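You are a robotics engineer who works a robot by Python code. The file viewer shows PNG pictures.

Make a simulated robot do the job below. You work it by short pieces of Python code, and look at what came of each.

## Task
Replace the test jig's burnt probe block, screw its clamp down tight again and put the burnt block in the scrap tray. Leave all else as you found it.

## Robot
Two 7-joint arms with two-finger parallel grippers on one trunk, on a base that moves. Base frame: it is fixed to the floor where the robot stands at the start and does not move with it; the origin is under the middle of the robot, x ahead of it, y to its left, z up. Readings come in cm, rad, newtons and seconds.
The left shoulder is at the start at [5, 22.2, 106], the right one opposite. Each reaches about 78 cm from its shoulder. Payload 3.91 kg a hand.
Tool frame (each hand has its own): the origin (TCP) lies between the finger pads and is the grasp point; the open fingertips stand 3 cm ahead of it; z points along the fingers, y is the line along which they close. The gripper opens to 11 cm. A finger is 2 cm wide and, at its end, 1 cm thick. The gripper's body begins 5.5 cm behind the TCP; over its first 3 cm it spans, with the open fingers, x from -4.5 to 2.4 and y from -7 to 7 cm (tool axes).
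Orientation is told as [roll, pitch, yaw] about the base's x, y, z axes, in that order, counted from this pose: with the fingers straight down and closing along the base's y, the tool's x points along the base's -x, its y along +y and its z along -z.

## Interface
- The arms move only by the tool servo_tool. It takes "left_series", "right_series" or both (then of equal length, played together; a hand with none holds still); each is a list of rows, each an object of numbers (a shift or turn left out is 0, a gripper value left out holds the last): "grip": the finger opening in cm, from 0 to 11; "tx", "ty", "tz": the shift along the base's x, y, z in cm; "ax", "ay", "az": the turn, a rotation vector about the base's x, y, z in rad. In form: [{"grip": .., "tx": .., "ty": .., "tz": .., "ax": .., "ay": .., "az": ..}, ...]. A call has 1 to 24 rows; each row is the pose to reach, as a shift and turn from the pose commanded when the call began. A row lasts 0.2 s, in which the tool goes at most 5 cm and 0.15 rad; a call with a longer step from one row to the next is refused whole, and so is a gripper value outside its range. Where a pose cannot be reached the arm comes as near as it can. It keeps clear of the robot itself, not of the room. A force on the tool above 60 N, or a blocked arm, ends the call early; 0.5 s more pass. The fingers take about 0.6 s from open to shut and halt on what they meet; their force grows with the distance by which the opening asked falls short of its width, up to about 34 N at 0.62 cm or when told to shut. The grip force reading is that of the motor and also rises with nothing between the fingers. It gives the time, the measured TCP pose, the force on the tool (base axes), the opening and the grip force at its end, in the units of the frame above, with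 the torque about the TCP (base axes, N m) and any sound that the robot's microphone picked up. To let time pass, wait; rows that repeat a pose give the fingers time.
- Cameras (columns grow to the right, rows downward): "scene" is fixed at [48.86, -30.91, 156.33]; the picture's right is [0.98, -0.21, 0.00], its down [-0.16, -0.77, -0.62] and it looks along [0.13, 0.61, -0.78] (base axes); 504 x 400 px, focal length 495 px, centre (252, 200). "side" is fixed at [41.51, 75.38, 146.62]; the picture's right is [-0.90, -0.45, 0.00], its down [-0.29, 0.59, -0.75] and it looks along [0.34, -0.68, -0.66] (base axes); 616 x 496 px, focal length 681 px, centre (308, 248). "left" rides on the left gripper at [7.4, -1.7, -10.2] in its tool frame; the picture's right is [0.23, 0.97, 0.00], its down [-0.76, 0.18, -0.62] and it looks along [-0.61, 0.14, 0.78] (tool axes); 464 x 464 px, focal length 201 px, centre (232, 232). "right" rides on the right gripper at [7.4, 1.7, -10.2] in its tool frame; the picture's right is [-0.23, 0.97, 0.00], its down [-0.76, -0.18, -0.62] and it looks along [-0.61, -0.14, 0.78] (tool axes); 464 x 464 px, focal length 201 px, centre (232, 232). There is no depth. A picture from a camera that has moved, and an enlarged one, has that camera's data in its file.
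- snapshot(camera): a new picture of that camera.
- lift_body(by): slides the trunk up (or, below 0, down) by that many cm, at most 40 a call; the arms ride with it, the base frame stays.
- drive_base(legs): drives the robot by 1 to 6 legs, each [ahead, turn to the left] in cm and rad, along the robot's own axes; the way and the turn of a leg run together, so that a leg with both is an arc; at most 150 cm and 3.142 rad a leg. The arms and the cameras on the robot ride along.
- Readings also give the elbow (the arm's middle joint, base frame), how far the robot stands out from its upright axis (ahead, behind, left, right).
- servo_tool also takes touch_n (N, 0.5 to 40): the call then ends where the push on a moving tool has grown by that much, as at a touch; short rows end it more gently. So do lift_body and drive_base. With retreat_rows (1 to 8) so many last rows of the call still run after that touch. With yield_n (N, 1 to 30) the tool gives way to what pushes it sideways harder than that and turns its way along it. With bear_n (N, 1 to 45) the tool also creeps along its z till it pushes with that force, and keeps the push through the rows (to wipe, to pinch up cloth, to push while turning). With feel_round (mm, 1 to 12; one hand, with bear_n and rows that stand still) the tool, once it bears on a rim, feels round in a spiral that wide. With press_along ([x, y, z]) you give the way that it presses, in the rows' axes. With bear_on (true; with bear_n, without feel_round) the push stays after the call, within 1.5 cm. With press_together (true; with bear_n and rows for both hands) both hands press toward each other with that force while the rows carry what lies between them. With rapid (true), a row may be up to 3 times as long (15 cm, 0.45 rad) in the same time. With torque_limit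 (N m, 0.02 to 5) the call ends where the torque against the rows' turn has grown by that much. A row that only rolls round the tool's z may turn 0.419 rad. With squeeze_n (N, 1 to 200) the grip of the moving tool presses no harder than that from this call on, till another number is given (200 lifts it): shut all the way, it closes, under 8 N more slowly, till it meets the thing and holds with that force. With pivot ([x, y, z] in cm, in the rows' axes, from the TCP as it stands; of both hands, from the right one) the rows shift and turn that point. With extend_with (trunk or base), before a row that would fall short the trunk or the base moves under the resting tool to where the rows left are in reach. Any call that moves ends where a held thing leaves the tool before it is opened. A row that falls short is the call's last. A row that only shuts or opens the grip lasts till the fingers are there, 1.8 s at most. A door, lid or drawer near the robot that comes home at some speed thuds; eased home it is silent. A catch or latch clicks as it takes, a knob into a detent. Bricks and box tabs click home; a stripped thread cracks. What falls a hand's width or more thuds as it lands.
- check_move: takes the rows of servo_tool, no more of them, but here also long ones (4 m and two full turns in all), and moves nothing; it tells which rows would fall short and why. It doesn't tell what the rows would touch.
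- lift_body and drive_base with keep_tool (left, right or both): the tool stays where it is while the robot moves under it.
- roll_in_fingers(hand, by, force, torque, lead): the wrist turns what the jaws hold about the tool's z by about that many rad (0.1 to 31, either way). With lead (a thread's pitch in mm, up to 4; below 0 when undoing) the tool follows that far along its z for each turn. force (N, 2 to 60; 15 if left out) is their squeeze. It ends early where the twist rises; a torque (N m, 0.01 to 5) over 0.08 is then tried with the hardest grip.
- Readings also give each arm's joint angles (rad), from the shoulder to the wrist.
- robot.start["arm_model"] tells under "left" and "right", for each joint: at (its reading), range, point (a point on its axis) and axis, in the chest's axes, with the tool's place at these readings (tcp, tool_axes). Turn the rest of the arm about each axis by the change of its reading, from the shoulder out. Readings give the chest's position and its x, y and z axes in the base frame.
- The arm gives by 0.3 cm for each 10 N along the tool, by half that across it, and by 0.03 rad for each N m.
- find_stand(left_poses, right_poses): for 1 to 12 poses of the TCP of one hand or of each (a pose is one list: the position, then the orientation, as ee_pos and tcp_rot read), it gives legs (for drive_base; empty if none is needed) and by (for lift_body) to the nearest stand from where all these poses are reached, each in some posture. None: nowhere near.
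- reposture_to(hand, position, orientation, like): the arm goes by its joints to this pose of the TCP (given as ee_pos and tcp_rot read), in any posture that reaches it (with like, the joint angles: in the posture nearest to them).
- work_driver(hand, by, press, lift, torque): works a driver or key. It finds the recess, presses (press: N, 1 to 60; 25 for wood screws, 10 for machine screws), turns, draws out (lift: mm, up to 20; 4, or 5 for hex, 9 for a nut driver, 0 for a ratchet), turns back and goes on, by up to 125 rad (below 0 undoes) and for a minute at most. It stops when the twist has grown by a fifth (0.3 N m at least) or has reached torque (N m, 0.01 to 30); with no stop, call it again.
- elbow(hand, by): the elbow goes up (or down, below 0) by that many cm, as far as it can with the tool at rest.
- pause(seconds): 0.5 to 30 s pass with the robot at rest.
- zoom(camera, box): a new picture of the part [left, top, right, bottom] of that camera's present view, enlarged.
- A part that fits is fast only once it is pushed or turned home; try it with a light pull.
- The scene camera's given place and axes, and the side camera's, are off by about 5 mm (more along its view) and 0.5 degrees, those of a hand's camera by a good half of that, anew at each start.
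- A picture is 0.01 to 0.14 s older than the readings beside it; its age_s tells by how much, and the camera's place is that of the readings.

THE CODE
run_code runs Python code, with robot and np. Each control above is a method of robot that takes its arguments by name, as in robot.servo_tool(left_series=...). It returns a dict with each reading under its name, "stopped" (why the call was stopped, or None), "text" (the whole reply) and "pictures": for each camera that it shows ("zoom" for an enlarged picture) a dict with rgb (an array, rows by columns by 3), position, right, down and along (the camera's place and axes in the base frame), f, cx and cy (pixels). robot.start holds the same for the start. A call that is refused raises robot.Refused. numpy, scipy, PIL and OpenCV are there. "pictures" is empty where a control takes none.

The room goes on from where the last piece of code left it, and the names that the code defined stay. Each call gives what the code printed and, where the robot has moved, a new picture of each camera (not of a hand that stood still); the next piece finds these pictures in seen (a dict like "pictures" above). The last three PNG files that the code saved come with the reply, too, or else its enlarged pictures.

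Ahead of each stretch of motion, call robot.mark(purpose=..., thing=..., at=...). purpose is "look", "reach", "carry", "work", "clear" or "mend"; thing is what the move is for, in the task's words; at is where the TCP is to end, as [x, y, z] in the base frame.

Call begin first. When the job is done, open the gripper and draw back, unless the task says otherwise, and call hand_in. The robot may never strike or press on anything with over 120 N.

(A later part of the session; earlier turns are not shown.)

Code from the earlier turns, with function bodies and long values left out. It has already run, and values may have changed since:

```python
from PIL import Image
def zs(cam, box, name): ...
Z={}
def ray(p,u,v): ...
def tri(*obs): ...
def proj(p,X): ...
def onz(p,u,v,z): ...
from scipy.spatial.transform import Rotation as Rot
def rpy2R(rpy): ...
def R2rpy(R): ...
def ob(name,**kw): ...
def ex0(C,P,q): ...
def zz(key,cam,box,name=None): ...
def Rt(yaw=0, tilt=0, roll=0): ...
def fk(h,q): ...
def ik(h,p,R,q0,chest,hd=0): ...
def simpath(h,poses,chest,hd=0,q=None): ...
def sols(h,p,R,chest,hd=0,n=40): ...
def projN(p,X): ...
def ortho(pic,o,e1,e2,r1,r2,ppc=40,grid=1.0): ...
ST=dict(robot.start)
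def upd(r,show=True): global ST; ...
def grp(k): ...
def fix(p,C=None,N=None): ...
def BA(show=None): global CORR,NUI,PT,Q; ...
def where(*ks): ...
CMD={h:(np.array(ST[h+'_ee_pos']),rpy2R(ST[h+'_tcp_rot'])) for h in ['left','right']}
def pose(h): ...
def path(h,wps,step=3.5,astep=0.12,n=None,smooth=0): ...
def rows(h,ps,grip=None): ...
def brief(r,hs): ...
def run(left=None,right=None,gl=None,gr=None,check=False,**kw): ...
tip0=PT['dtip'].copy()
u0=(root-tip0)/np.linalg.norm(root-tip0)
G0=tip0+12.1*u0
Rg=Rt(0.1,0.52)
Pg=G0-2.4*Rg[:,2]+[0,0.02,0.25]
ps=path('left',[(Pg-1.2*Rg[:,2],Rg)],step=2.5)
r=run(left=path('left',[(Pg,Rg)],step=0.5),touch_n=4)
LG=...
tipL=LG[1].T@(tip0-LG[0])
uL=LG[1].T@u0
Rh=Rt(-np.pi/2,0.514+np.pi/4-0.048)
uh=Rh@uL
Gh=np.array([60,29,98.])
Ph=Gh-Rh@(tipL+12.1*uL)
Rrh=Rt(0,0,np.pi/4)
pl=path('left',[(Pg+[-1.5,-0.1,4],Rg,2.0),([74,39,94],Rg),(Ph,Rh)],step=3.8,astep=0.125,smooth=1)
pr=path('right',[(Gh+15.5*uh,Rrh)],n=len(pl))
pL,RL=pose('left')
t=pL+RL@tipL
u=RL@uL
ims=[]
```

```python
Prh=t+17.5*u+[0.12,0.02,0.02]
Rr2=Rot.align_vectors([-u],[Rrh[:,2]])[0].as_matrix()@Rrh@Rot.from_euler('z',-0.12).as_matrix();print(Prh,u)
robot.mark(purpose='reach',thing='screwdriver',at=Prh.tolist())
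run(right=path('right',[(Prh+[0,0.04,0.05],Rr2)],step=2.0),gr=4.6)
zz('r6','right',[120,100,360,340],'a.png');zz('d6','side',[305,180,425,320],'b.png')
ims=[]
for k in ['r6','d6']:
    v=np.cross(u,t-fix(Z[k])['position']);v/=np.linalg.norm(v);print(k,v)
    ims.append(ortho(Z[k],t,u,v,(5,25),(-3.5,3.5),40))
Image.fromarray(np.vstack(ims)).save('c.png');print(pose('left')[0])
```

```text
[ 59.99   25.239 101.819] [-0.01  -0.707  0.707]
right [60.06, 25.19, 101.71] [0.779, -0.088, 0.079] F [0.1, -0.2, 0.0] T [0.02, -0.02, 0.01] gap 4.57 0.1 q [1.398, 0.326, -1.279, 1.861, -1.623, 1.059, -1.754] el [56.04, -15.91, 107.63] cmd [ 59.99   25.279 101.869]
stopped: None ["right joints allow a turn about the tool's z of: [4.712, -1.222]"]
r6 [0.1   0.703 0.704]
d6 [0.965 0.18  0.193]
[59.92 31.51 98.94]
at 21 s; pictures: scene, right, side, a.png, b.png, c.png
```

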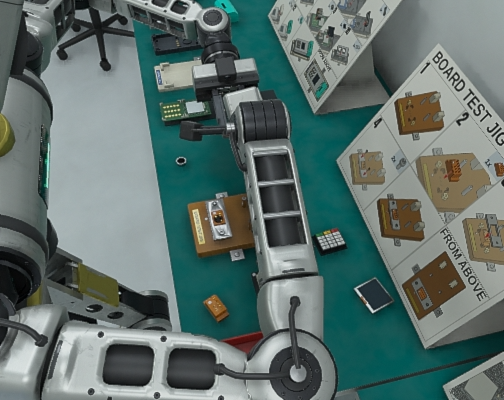

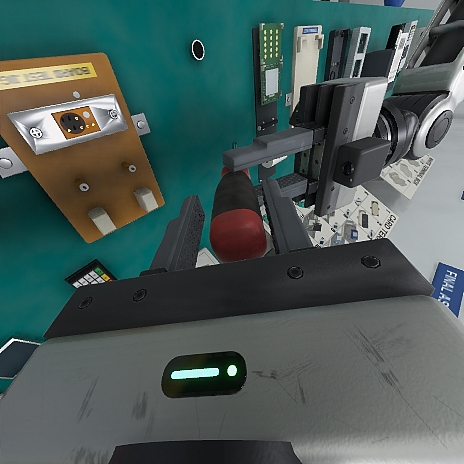

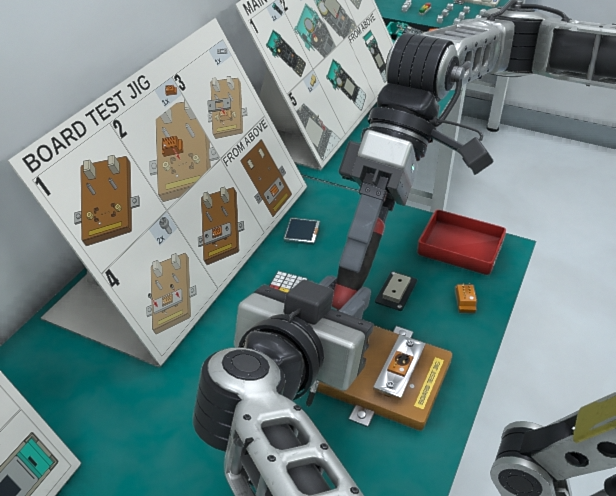

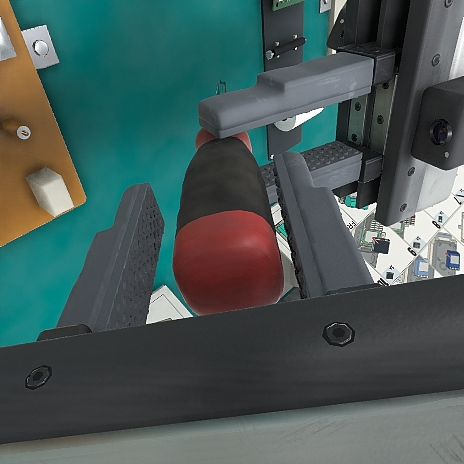

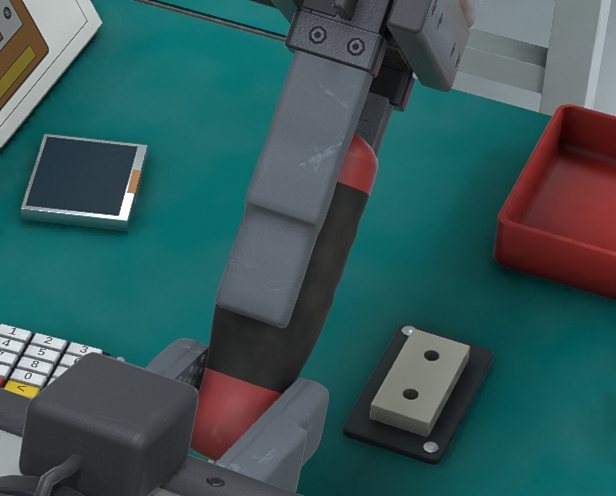

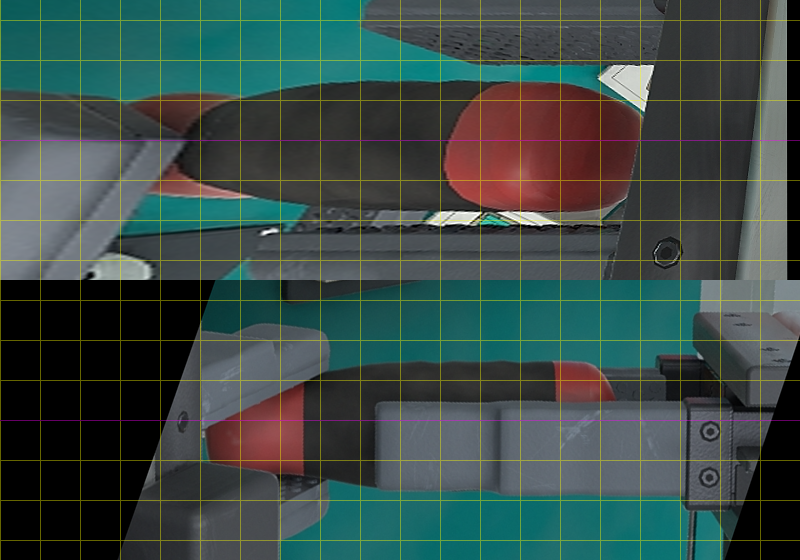

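```python
p,R=CMD['right'];p=p+[-0.05,0.15,0.15]
run(right=[(p,R),(p,R)],gr=[4.0,0])
HO={h:(CMD[h][0].copy(),CMD[h][1].copy()) for h in CMD};HOm={h:pose(h) for h in CMD}
assert 2.7<ST['right_finger_gap']<3.5
robot.mark(purpose='clear',thing='screwdriver',at=[60,43,99])
run(left=[CMD['left']],gl=5.5)
run(left=path('left',[(Ph-5*Rh[:,2],Rh),([60,43,99],Rt(-np.pi/2,1.0))],step=3))
zz('r7','right',[170,110,290,230],'a.png');zz('d7','side',[280,230,420,420],'b.png');zz('l7','left',[130,0,350,220],'c.png')
```

```text
right [60.12, 25.5, 101.99] [0.781, -0.09, 0.076] F [0.4, -0.1, 1.7] T [0.14, -0.03, 0.02] gap 2.9 33.5 q [1.401, 0.319, -1.278, 1.857, -1.623, 1.059, -1.749] el [56.08, -15.3, 107.64] cmd [ 59.94   25.429 102.019]
stopped: None ["right joints allow a turn about the tool's z of: [4.712, -1.222]"]
left [59.82, 31.36, 98.98] [0.004, -1.258, -1.577] F [0.4, -0.8, -0.3] T [-0.01, -0.02, 0.01] gap 5.45 0.1 q [1.173, 1.323, -1.363, 1.955, 2.69, -0.941, -1.503] el [35.58, 64.62, 108.87] cmd [59.972 31.503 98.972]
stopped: None ['left_mean force: [-0.29, -0.08, -1.25]', 'right_mean force: [0.01, 0.3, 0.62]', "left joints allow a turn about the tool's z of: [1.571, -4.538]"]
left [60.06, 43.22, 98.83] [-0.008, -1.0, -1.561] F [0.8, -0.5, 0.4] T [0.03, -0.06, 0.02] gap 5.45 0.1 q [1.218, 1.461, -1.283, 1.77, 2.513, -1.293, -1.449] el [31.99, 65.54, 110.95] cmd [60. 43. 99.]
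stopped: None ["left joints allow a turn about the tool's z of: [1.571, -4.363]"]
at 23 s; pictures: scene, right, left, side, a.png, b.png, c.png
```

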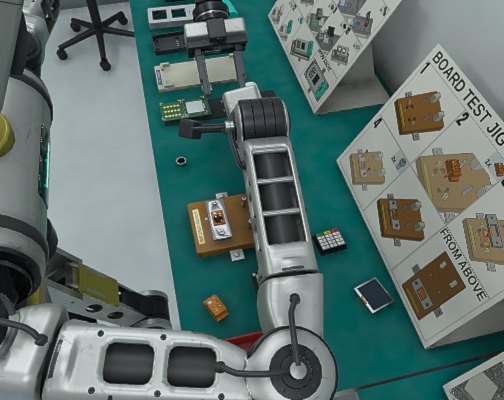

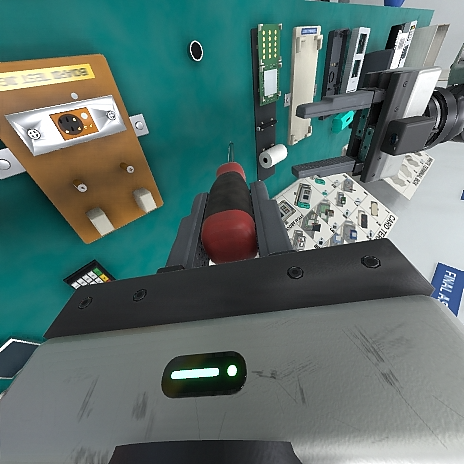

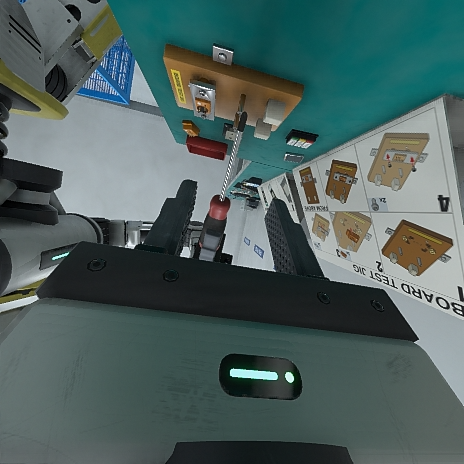

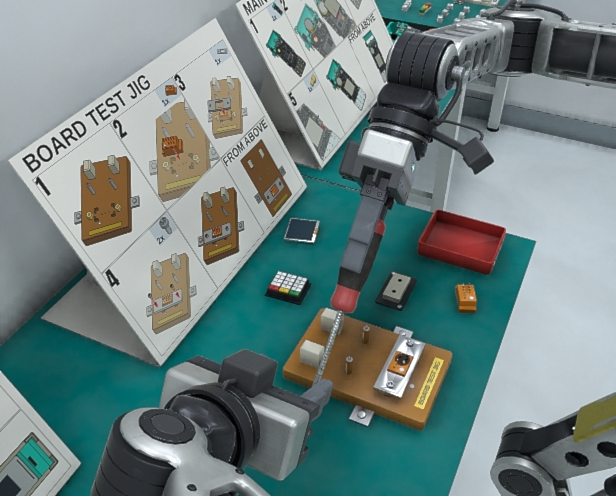

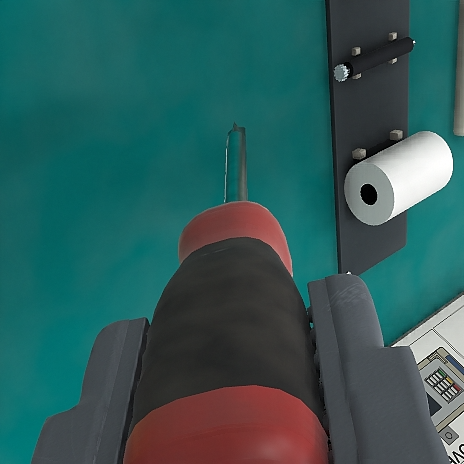

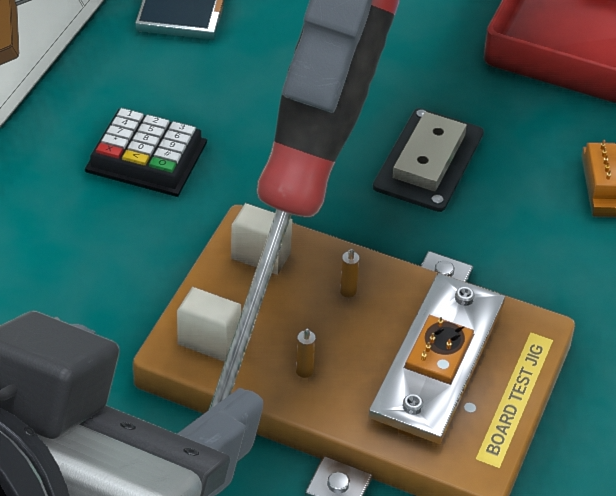

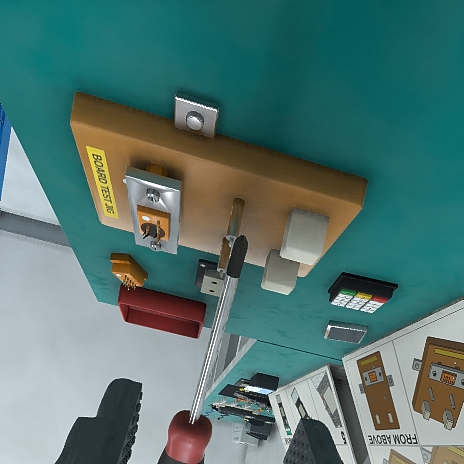

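```python
zz('l8','left',[165,45,255,135],'a.png');zz('r8','right',[10,55,150,195],'b.png');Image.fromarray(Z['r5']['rgb']).save('c.png');where('l8','r8','r5')
```

```text
l8 {'bdot': [176.0, 298.0], 'boltL': [295.7, 62.3], 'boltR': [270.5, 355.3], 'cl_LF': [259.4, 226.5], 'cl_LN': [125.3, 192.7], 'cl_RF': [251.0, 385.6], 'cl_RN': [151.8, 361.2], 'dot': [128.9, 207.8], 'h1': [343.8, 456.7], 'lab_LF': [72.1, 133.2], 'lab_LN': [27.1, 119.6], 'lab_RF': [109.1, 299.8], 'lab_RN': [74.9, 291.3], 'ndot': [109.0, 438.8], 'pinL': [384.3, 363.8], 'pinR': [359.6, 442.2], 'riv': [315.6, 414.5], 'screwL': [191.8, 248.9], 'screwR': [198.9, 372.1]}
r8 {'bdot': [248.8, 208.6], 'boltL': [432.3, 239.7], 'cl_LF': [388.1, 253.4], 'cl_LN': [340.0, 139.6], 'cl_RF': [83.9, 341.6], 'dot': [216.0, 143.2], 'lab_LF': [283.8, 82.2], 'lab_LN': [264.0, 36.4], 'pinL': [405.9, 386.6], 'pinR': [246.0, 451.2], 'screwL': [340.0, 207.5], 'screwR': [82.0, 270.6]}
r5 {'bdot': [277.2, 195.8], 'boltL': [420.4, 219.1], 'boltR': [72.5, 360.5], 'cl_LF': [388.1, 230.1], 'cl_LN': [344.2, 127.6], 'cl_RF': [156.4, 323.7], 'cl_RN': [88.1, 213.2], 'dot': [243.2, 143.3], 'lab_LF': [293.5, 82.8], 'lab_LN': [276.7, 44.3], 'lab_RF': [58.5, 153.1], 'lab_RN': [32.8, 111.2], 'pinL': [413.3, 352.9], 'pinR': [286.3, 415.7], 'screwL': [348.0, 189.1], 'screwR': [156.3, 259.7]}
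at 23 s; pictures: a.png, b.png, c.png
```

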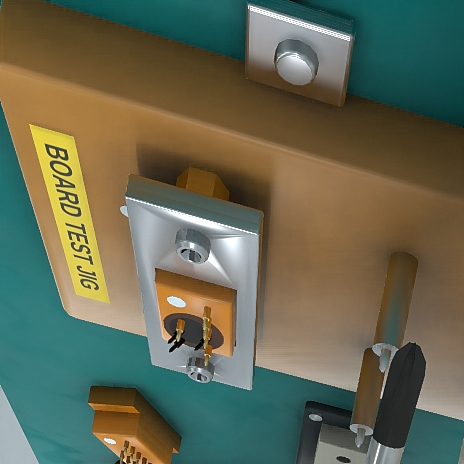

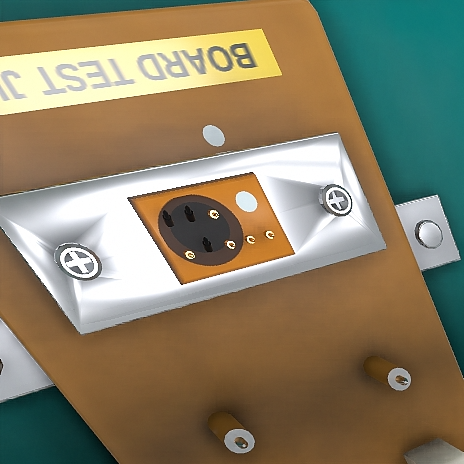

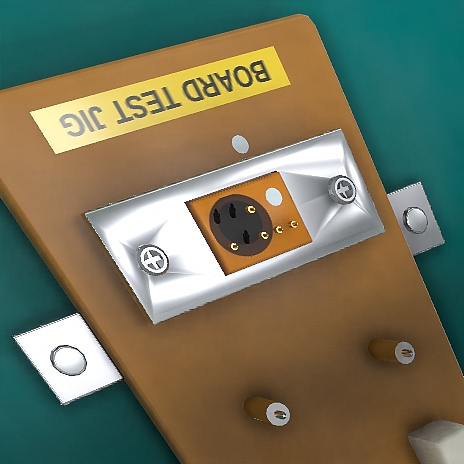

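```python
ob('bdot',l8=(176.5,301.5),r8=(246.5,201.5),r5=(274,197));ob('boltL',l8=(295.5,67),r8=(430.5,234),r5=(417,220));ob('cl_LF',l8=(260,232),r8=(386.5,248),r5=(385,231));ob('cl_LN',l8=(125,197),r8=(338,133),r5=(341,129))
ob('cl_RF',l8=(252,390),r8=(81.5,334),r5=(154,324));ob('cl_RN',l8=(152,365),r5=(84,213));ob('dot',r8=(213.5,136),r5=(240,144.5))
ob('lab_LF',l8=(73,137),r8=(281.5,75),r5=(290.5,84.5));ob('lab_LN',l8=(28.5,123.5),r8=(261.5,28.5),r5=(273.5,46));ob('lab_RF',l8=(110,303.5),r5=(55,153.5));ob('lab_RN',l8=(75.5,295),r5=(29,111.5))
ob('screwL',l8=(192,254),r8=(338,201),r5=(345,190));ob('screwR',l8=(199.5,376),r8=(78.5,262.5),r5=(153,260));ob('ndot',l8=(109.5,441));ob('boltR',r5=(69,360))
BA(['screwL','screwR','ndot','dot','bdot','cl_LN','cl_LF','cl_RN','cl_RF'])
pR,RR=pose('right')
X,e=tri((fix(Z['l8']),414,342.5),(fix(Z['r7']),235.5,123));print(X,e,RR.T@(X-pR));tipR=RR.T@(X-pR)
X,e=tri((fix(Z['l7']),193,420),(fix(Z['d7']),284,206));print(X,e,RR.T@(X-pR))
ims=[]
for k in ['r7','d7','l7']:
    v=np.cross(RR[:,2],pR-fix(Z[k])['position']);v/=np.linalg.norm(v);print(k,RR.T@v)
    ims.append(ortho(Z[k],pR,RR[:,2],v,(-5,20),(-2.5,2.5),40))
Image.fromarray(np.vstack(ims)).save('c.png')
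```

```text
cost 36.1 n 197
scene [ 0.573  0.329 -0.457] [0.264 0.236 0.289] [0.185 0.214 0.154]
side [ 0.073 -0.291 -0.073] [ 0.111  0.101 -0.096] [0.119 0.173 0.107]
left [-0.089 -0.155 -0.076] [ 0.076  0.08  -0.109] [0.055 0.096 0.051]
right [ 0.009  0.229 -0.028] [-0.069 -0.131  0.008] [0.071 0.065 0.056]
bdot [54.422 24.076 83.247] [0.036 0.047 0.068]
cl_LF [56.547 27.616 82.739] [0.036 0.046 0.069]
cl_LN [53.195 27.543 82.807] [0.035 0.046 0.068]
cl_RF [56.685 18.609 82.762] [0.039 0.051 0.071]
cl_RN [53.341 18.56  82.803] [0.039 0.051 0.07 ]
dot [52.808 24.443 81.468] [0.037 0.048 0.07 ]
ndot [50.621  7.074 81.665] [0.048 0.062 0.074]
screwL [54.898 26.589 83.169] [0.036 0.046 0.068]
screwR [55.    19.547 83.16 ] [0.038 0.05  0.07 ]
[59.908 37.692 89.248] [0.04, 0.04] [ 0.292 -0.087 17.651]
[59.968 30.155 96.509] [0.11, 0.11] [ 0.172 -0.336  7.189]
r7 [ 0.234 -0.972 -0.   ]
d7 [ 0.988 -0.154  0.   ]
l7 [ 1.     0.008 -0.   ]
at 23 s; pictures: c.png
```

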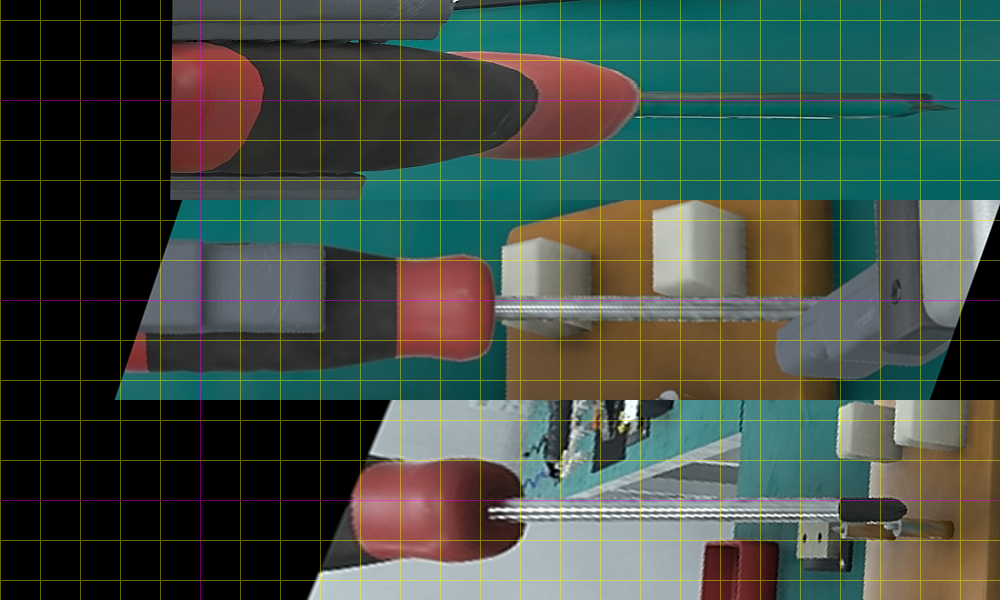

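```python
tipR=np.array([0.25,-0.06,17.65])
Rv=Rt(-1.3);SL=PT['screwL'].copy();SR=PT['screwR'].copy()
def tippath(wps,**kw):
    sv=CMD['right'];CMD['right']=(sv[0]+sv[1]@tipR,sv[1])
    ps=path('right',wps,**kw);CMD['right']=sv
    return [(p-R@tipR,R) for p,R in ps]
ps=tippath([(SL+[0,0,3.2],Rv),(SL+[0,0,0.75],Rv,1.0)],step=2.5,astep=0.13)
robot.mark(purpose='reach',thing='left clamp screw',at=ps[-1][0].tolist())
run(right=ps)
def zat(key,cam,X,half,name=None):
    p=robot.snapshot(camera=cam)['pictures'][cam];p['cam']=cam;c=proj(fix(p),X);h,w=p['rgb'].shape[:2]
    hy=max(half*p['f']/((np.array(X)-p['position'])@p['along']),h/12);hx=hy*w/h
    hy=min(hy,h/2);hx=min(hx,w/2);cx=np.clip(c[0],hx,w-hx);cy=np.clip(c[1],hy,h-hy)
    return zz(key,cam,[cx-hx,cy-hy,cx+hx,cy+hy],name)
def tipview(S,cams=('left','side','scene','right'),name='a.png',r=1.5,ppc=110,up=(-2.5,1.5)):
    ims=[]
    for c in cams:
        p=zat('tv_'+c,c,S+[0,0,0.5],2.5);d=S-fix(p)['position'];v=np.cross(d,[0,0,1]);v/=np.linalg.norm(v);print(c,'right=',v[:2],end='; ')
        ims.append(ortho(p,S,v,[0,0,-1],(-r,r),up,ppc,0.5))
    Image.fromarray(np.hstack(ims)).save(name);pR,RR=pose('right');print('\ntip-S',pR+RR@tipR-S)
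tipview(SL)
```

```text
right [55.11, 26.39, 101.57] [0.001, 0.001, -1.301] F [-0.4, 0.5, -0.2] T [-0.01, -0.06, -0.03] gap 2.9 34.3 q [1.738, -0.131, -1.447, 1.525, -1.41, 1.679, -0.157] el [56.25, -2.0, 117.27] cmd [ 55.022  26.365 101.569]
stopped: None ["right joints allow a turn about the tool's z of: [3.665, -2.793]"]
left right= [-0.993  0.114]; side right= [-0.964 -0.265]; scene right= [ 0.995 -0.096]; right right= [-1.    -0.019]; 
tip-S [0.1   0.047 0.751]
at 27 s; pictures: scene, right, side, a.png
```

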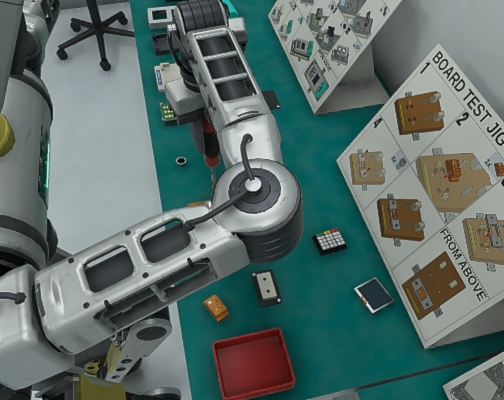

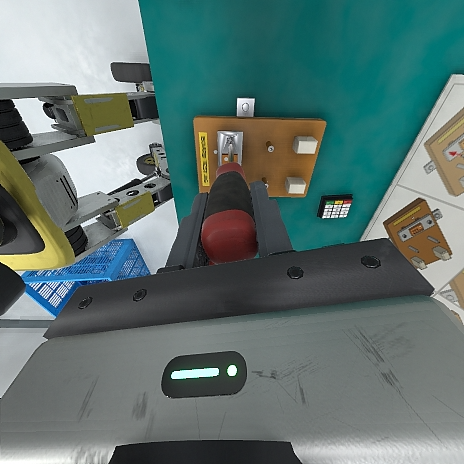

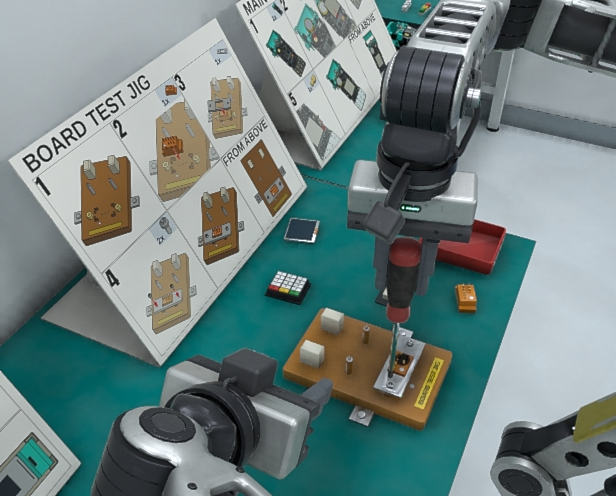

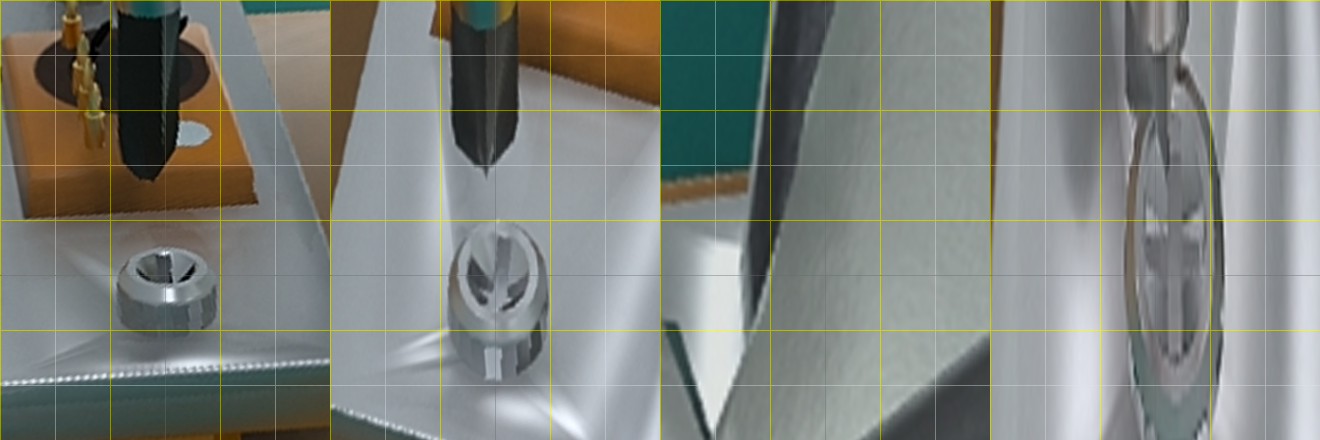

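```python
e1=PT['stBR']-PT['stc'];e1/=np.linalg.norm(e1);e2=PT['stc']-PT['stTL'];e2-=e1*(e2@e1);e2/=np.linalg.norm(e2)
zz('d_icon','side',[120,195,223,278]);Image.fromarray(ortho(Z['d_icon'],PT['stTL'],e1,e2,(8,16),(15,23),70,0)).save('b.png')
robot.mark(purpose='work',thing='left clamp screw',at=(SL-Rv@tipR).tolist())
p,R=CMD['right'];run(right=[(p+[-0.1,0,-0.25],R)])
r=upd(robot.work_driver(hand='right',by=-19,press=10,lift=4));CMD['right']=pose('right')
tipview(SL,('left','side','right'))
```

```text
right [55.11, 26.46, 101.38] [0.001, 0.001, -1.301] F [-0.6, -0.1, -0.7] T [-0.02, 0.0, 0.02] gap 2.9 33.8 q [1.735, -0.131, -1.452, 1.529, -1.414, 1.674, -0.154] el [56.5, -2.26, 117.23] cmd [ 54.922  26.365 101.319]
stopped: None ["right joints allow a turn about the tool's z of: [3.665, -2.793]"]
clock: 87.7
left_ee_pos: [60.04, 43.11, 99.05]
left_tcp_rot: [-0.007, -1.003, -1.564]
left_wrist_force: [-0.3, 0.0, 0.8]
left_torque: [0.02, 0.0, 0.0]
left_finger_gap: 5.45
left_finger_force: 0.0
left_joint angles: [1.22, 1.461, -1.281, 1.77, 2.513, -1.293, -1.447]
left_elbow: [31.99, 65.54, 110.95]
right_ee_pos: [54.99, 26.55, 101.2]
right_tcp_rot: [0.006, -0.01, 0.754]
right_wrist_force: [0.1, 0.7, -0.7]
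right_torque: [0.04, 0.02, -0.01]
right_finger_gap: 2.89
right_finger_force: 34.0
right_joint angles: [1.707, -0.129, -1.428, 1.539, -1.443, 1.688, -2.201]
right_elbow: [56.78, -2.59, 116.4]
trunk travel left (down, up): [-36.2, 12.0]
robot x, y, heading: [22.53, 14.11, 0.01]
stands out: [43.6, 29.3, 57.3, 29.3]
chest position: [22.45, 13.82, 112.14]
chest axes: [[1.0, 0.0089, -0.0001], [-0.0089, 1.0, 0.0001], [0.0001, -0.0001, 1.0]]
turned: -15.324
left right= [-0.993  0.114]; side right= [-0.964 -0.265]; right right= [ 0.531 -0.847]; 
tip-S [ 0.007 -0.056  0.38 ]
at 88 s; pictures: scene, right, side, b.png, a.png
```

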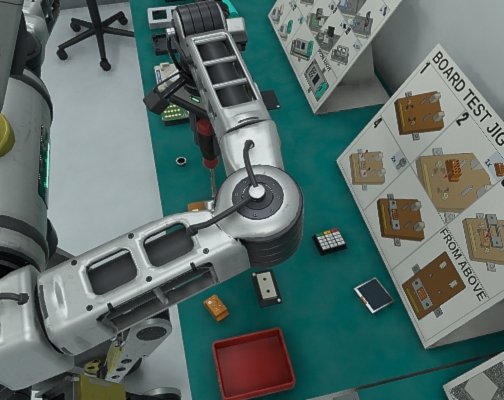

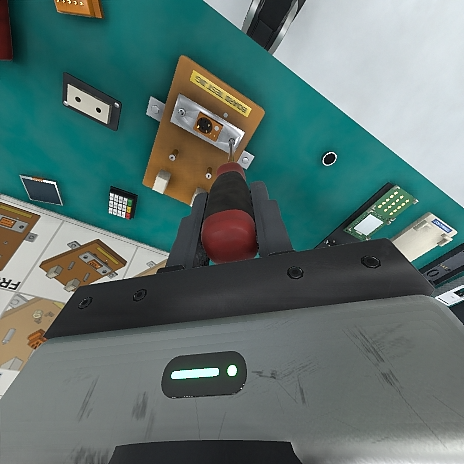

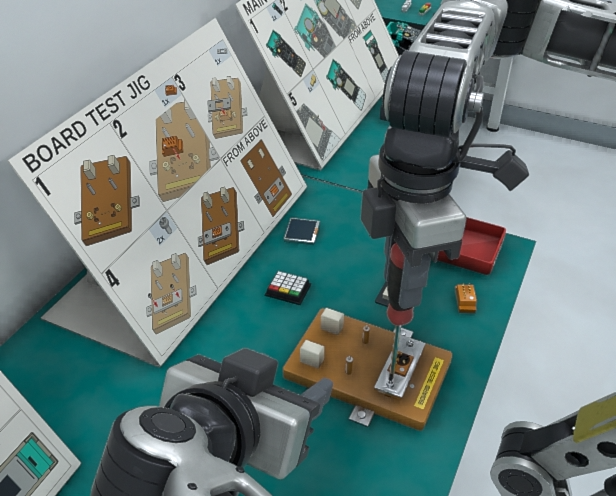

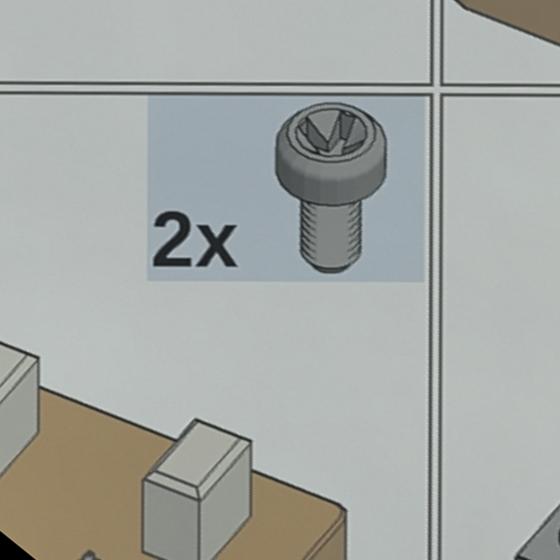

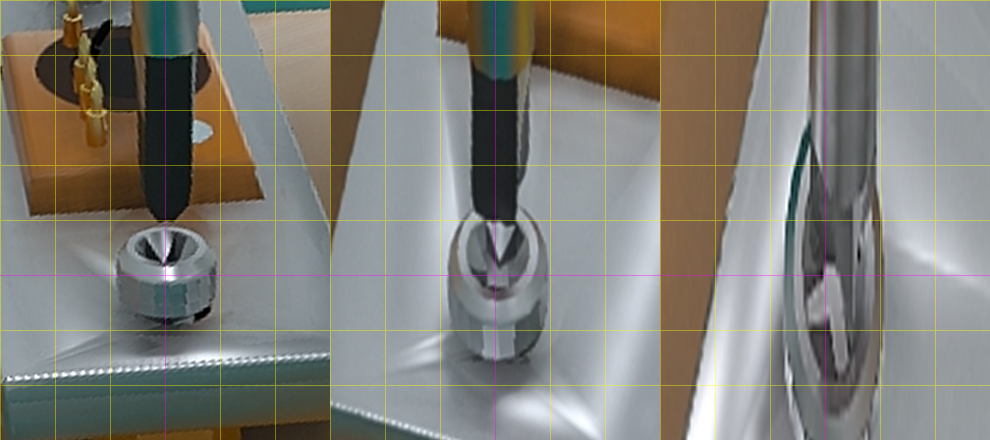

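```python
def drive(by,**kw):
    r=upd(robot.work_driver(hand='right',by=by,**kw),False);CMD['right']=pose('right');brief(r,['right']);return r
r=drive(-27,press=10,lift=4)
tipview(SL,('left','side','right'))
```

```text
right [54.96, 26.61, 101.47] [-0.002, -0.01, 0.471] F [-0.3, -0.5, -0.1] T [0.01, 0.02, 0.0] gap 2.89 34.1 q [1.728, -0.136, -1.438, 1.536, -1.431, 1.682, -1.913] el [56.47, -1.93, 116.99] cmd [ 54.96  26.61 101.47]
stopped: None ['turned: -19.024']
left right= [-0.993  0.114]; side right= [-0.964 -0.265]; right right= [ 0.239 -0.971]; 
tip-S [ 0.04  -0.098  0.65 ]
at 135 s; pictures: scene, right, side, a.png
```

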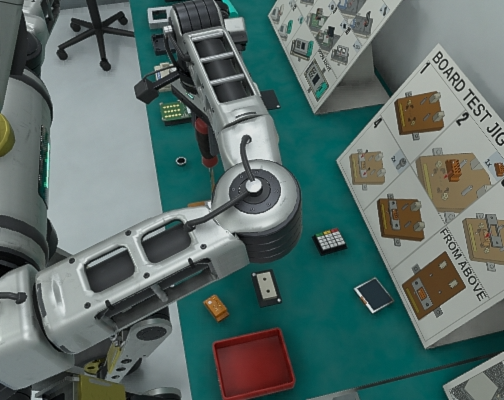

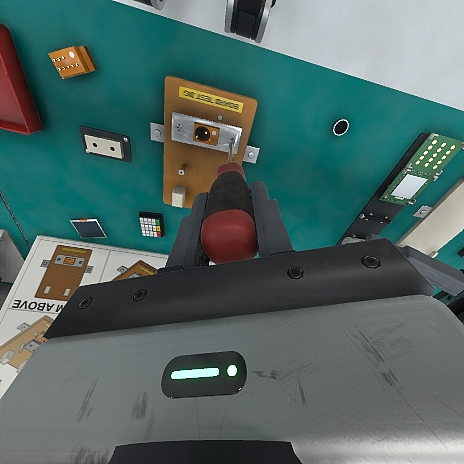

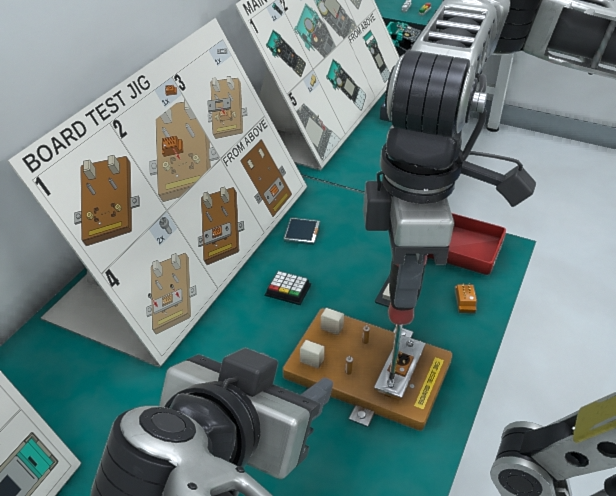

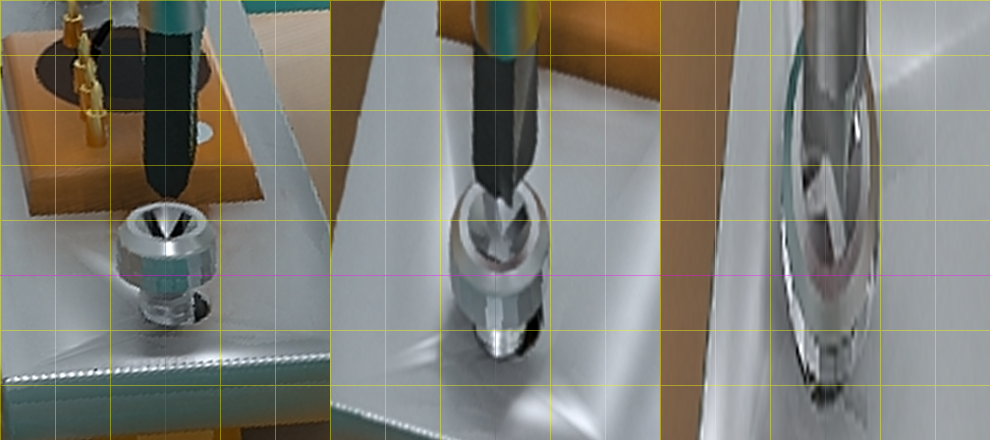

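```python
r=drive(-12,press=8,lift=4)
tipview(SL,('left','side','right'))
```

```text
right [54.87, 26.73, 101.06] [0.005, -0.017, -0.471] F [-1.0, 0.4, 0.1] T [0.02, 0.01, 0.0] gap 2.89 34.5 q [1.763, -0.141, -1.484, 1.532, -1.398, 1.644, -0.974] el [56.38, -1.79, 117.89] cmd [ 54.87  26.73 101.06]
stopped: None ['turned: -11.973']
left right= [-0.993  0.114]; side right= [-0.964 -0.265]; right right= [-0.642 -0.767]; 
tip-S [0.03  0.143 0.239]
at 168 s; pictures: scene, right, side, a.png
```

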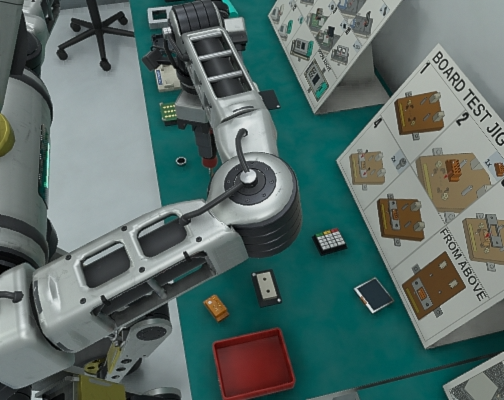

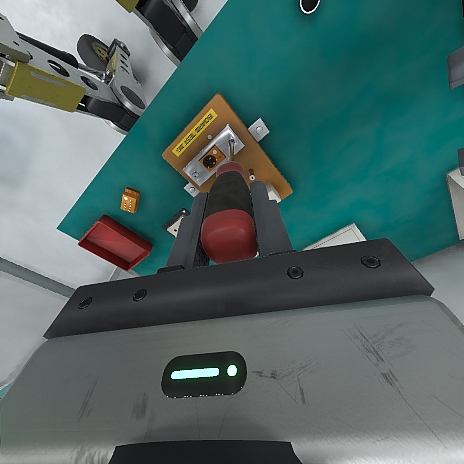

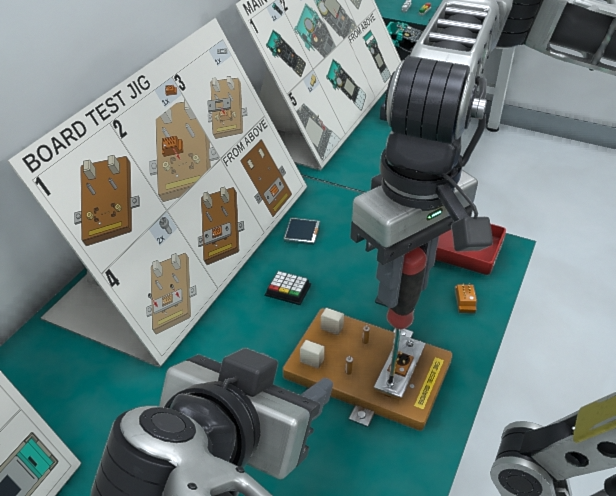

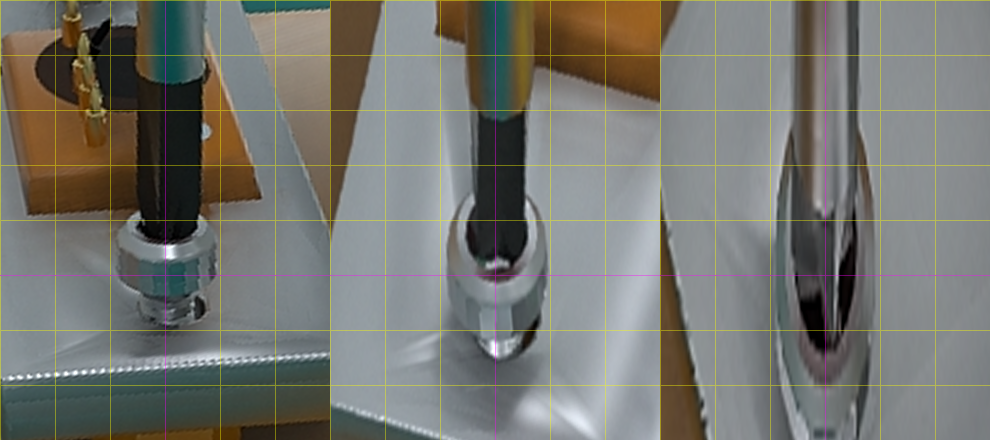

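```python
p,R=CMD['right'];tp=p+R@tipR
ps=tippath([(tp+[0,0,1.4],R,0.7),(SR+[0,0,1.8],Rv,1.5),(SR+[-0.08,-0.03,0.6],Rv,0.7)],astep=0.13)
robot.mark(purpose='reach',thing='right clamp screw',at=ps[-1][0].tolist())
run(right=ps)
tipview(SL,('left','side','right'),'b.png');tipview(SR,('left','side','right'))
```

```text
right [55.06, 19.21, 101.43] [-0.004, 0.003, -1.3] F [-0.5, -0.5, -0.7] T [0.01, -0.03, 0.03] gap 2.89 33.9 q [1.794, 0.12, -1.506, 1.787, -1.332, 1.607, -0.154] el [56.8, -9.74, 118.61] cmd [ 55.045  19.292 101.41 ]
stopped: None ["right joints allow a turn about the tool's z of: [4.189, -2.793]"]
left right= [-0.993  0.114]; side right= [-0.964 -0.265]; right right= [ 0.781 -0.625]; 
tip-S [-0.045 -7.122  0.612]
left right= [-0.996  0.089]; side right= [-0.972 -0.236]; right right= [-1.    -0.021]; 
tip-S [-0.147 -0.08   0.622]
at 170 s; pictures: scene, right, side, b.png, a.png
```

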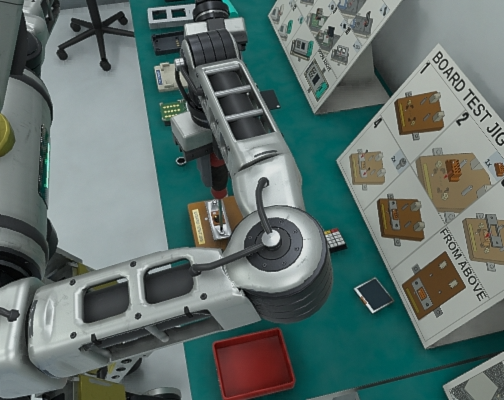

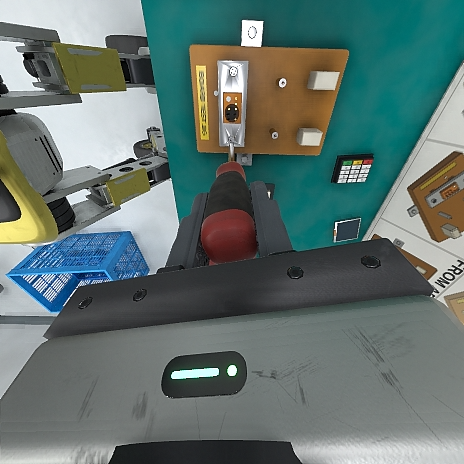

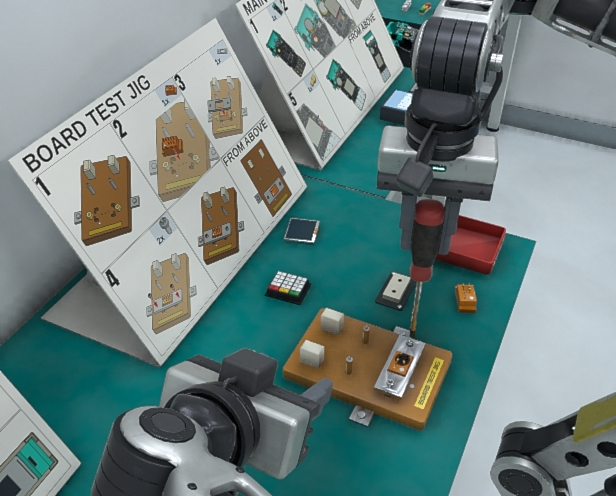

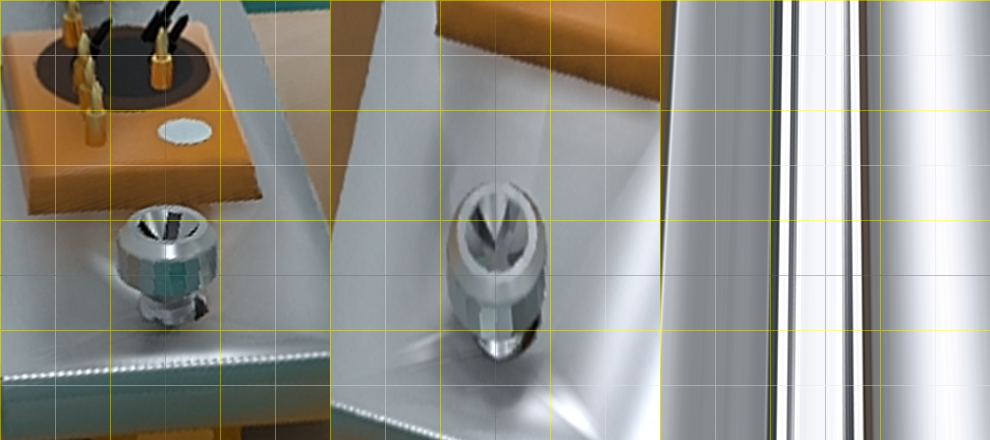

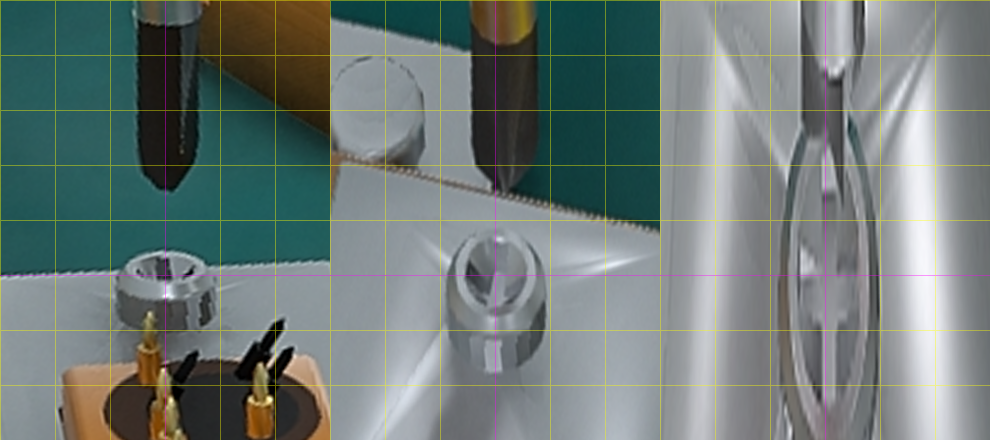

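```python
robot.mark(purpose='work',thing='right clamp screw',at=(SR-Rv@tipR).tolist())
tot=0
r=drive(-39,press=10,lift=4);tot+=r['turned']
tipview(SR,('left','side','right'),'b.png')
if not r['stopped'] and tot<-8:
    r=drive(-39-tot,press=9,lift=4);tot+=r['turned']
    tipview(SR,('left','side','right'))
print(tot)
```

```text
right [54.88, 19.49, 101.34] [0.001, -0.017, 0.762] F [0.4, 0.4, -1.1] T [0.02, -0.04, 0.02] gap 2.89 34.2 q [1.676, 0.099, -1.396, 1.796, -1.438, 1.716, -2.18] el [57.26, -8.95, 115.3] cmd [ 54.88  19.49 101.34]
stopped: None ['turned: -15.324']
left right= [-0.996  0.089]; side right= [-0.972 -0.236]; right right= [ 0.514 -0.858]; 
tip-S [-0.055 -0.053  0.529]
right [55.11, 19.71, 101.38] [0.001, -0.013, 0.416] F [0.8, 0.3, -0.7] T [-0.03, -0.01, 0.02] gap 2.89 34.2 q [1.681, 0.094, -1.396, 1.791, -1.436, 1.719, -1.834] el [57.55, -9.0, 115.61] cmd [ 55.11  19.71 101.38]
stopped: None ['turned: -22.218']
left right= [-0.996  0.089]; side right= [-0.972 -0.236]; right right= [ 0.187 -0.982]; 
tip-S [0.108 0.116 0.569]
-37.542
at 285 s; pictures: scene, right, side, b.png, a.png
```

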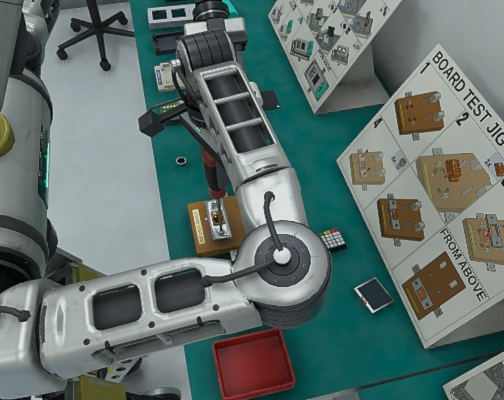

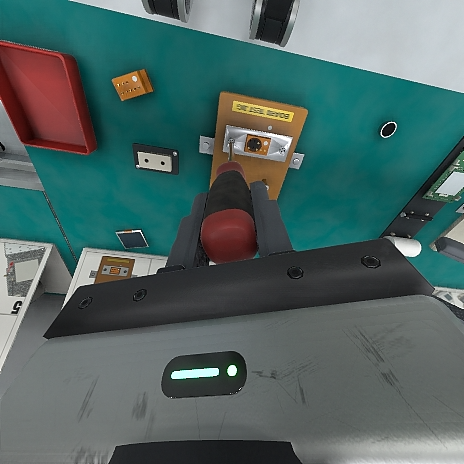

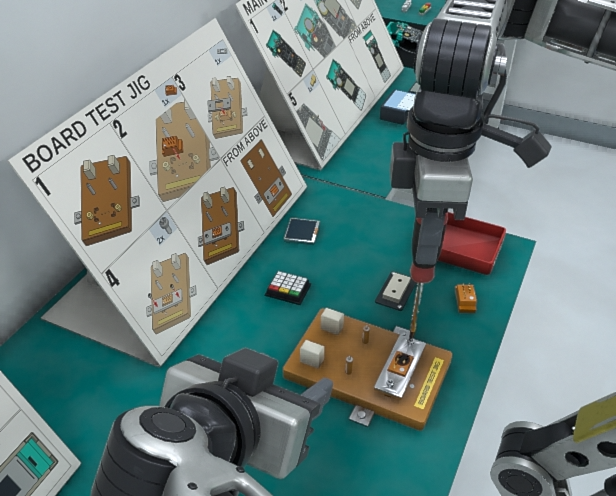

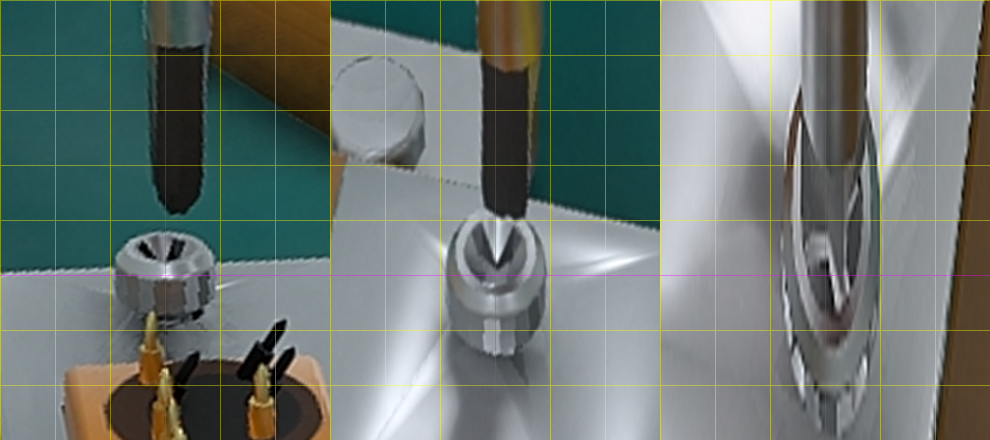

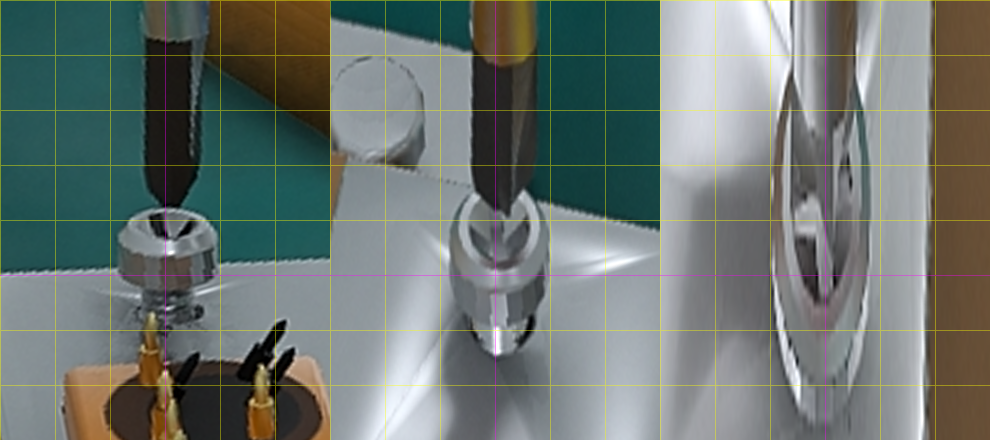

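```python
zz('r_nb','right',[92,45,172,125]);zz('r_tray','right',[0,20,150,170])
JY=0.0150;Rj=Rt(-np.pi/2+JY)
CC=np.mean([PT[k] for k in ['cl_LN','cl_LF','cl_RN','cl_RF']],0);print(CC)
p,R=CMD['right'];tp=p+R@tipR
PARK=np.array([60,-24,89.])
pr=tippath([(tp+[0,0,1.5],R,0.8),(tp+[1,-4,5],R,2.5),(PARK,Rt(-0.3))],step=3.8)
n=len(pr);Pc=np.array([CC[0],CC[1],84.85])
pl=[CMD['left']]*5+path('left',[(Pc+[0,0,6],Rj),(Pc+[0,0,2.6],Rj,1.7)],step=3,astep=0.12,smooth=1)
pr=pr+[pr[-1]]*(len(pl)-n);pl=pl+[pl[-1]]*(len(pr)-len(pl));print(n,len(pl))
run(left=pl,right=pr,check=True)
robot.mark(purpose='reach',thing='clamp',at=Pc.tolist())
run(left=pl,right=pr,gl=4.6)
def toolview(key,z,rx=(-5.5,5.5),ry=(-4,4),ppc=80,half=6,grid=0.5,new=True):
    pL,RL=pose('left')
    if new: zat(key,'left',pL+RL@[np.mean(rx),0,z],half);Z[key]['pose']=(pL,RL)
    pL,RL=Z[key]['pose']
    return ortho(Z[key],pL+RL@[0,0,z],RL[:,1],-RL[:,0],ry,(-rx[1],-rx[0]),ppc,grid)
Image.fromarray(toolview('l10',ST['left_ee_pos'][2]-82.79)).save('a.png');Image.fromarray(Z['l10']['rgb']).save('b.png')
```

```text
[54.942 23.082 82.778]
15 16
every row is in reach
left [55.12, 23.19, 87.56] [-0.003, 0.003, -1.552] F [-1.2, -0.5, -0.6] T [-0.02, -0.03, 0.02] gap 4.54 0.0 q [1.398, 0.613, -1.6, 2.152, 1.384, -1.543, -0.017] el [52.17, 51.71, 107.64] cmd [54.942 23.082 87.45 ]
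right [60.24, -24.18, 106.75] [0.004, 0.0, -0.296] F [0.4, -0.4, -0.5] T [0.02, -0.03, 0.0] gap 2.89 33.5 q [1.784, 1.326, -1.356, 1.838, -1.398, 1.958, -2.283] el [36.73, -36.93, 114.36] cmd [ 60.257 -24.017 106.65 ]
stopped: None ["left joints allow a turn about the tool's z of: [2.967, -3.142]", "right joints allow a turn about the tool's z of: [5.236, -0.698]"]
at 289 s; pictures: scene, right, left, side, a.png, b.png
```

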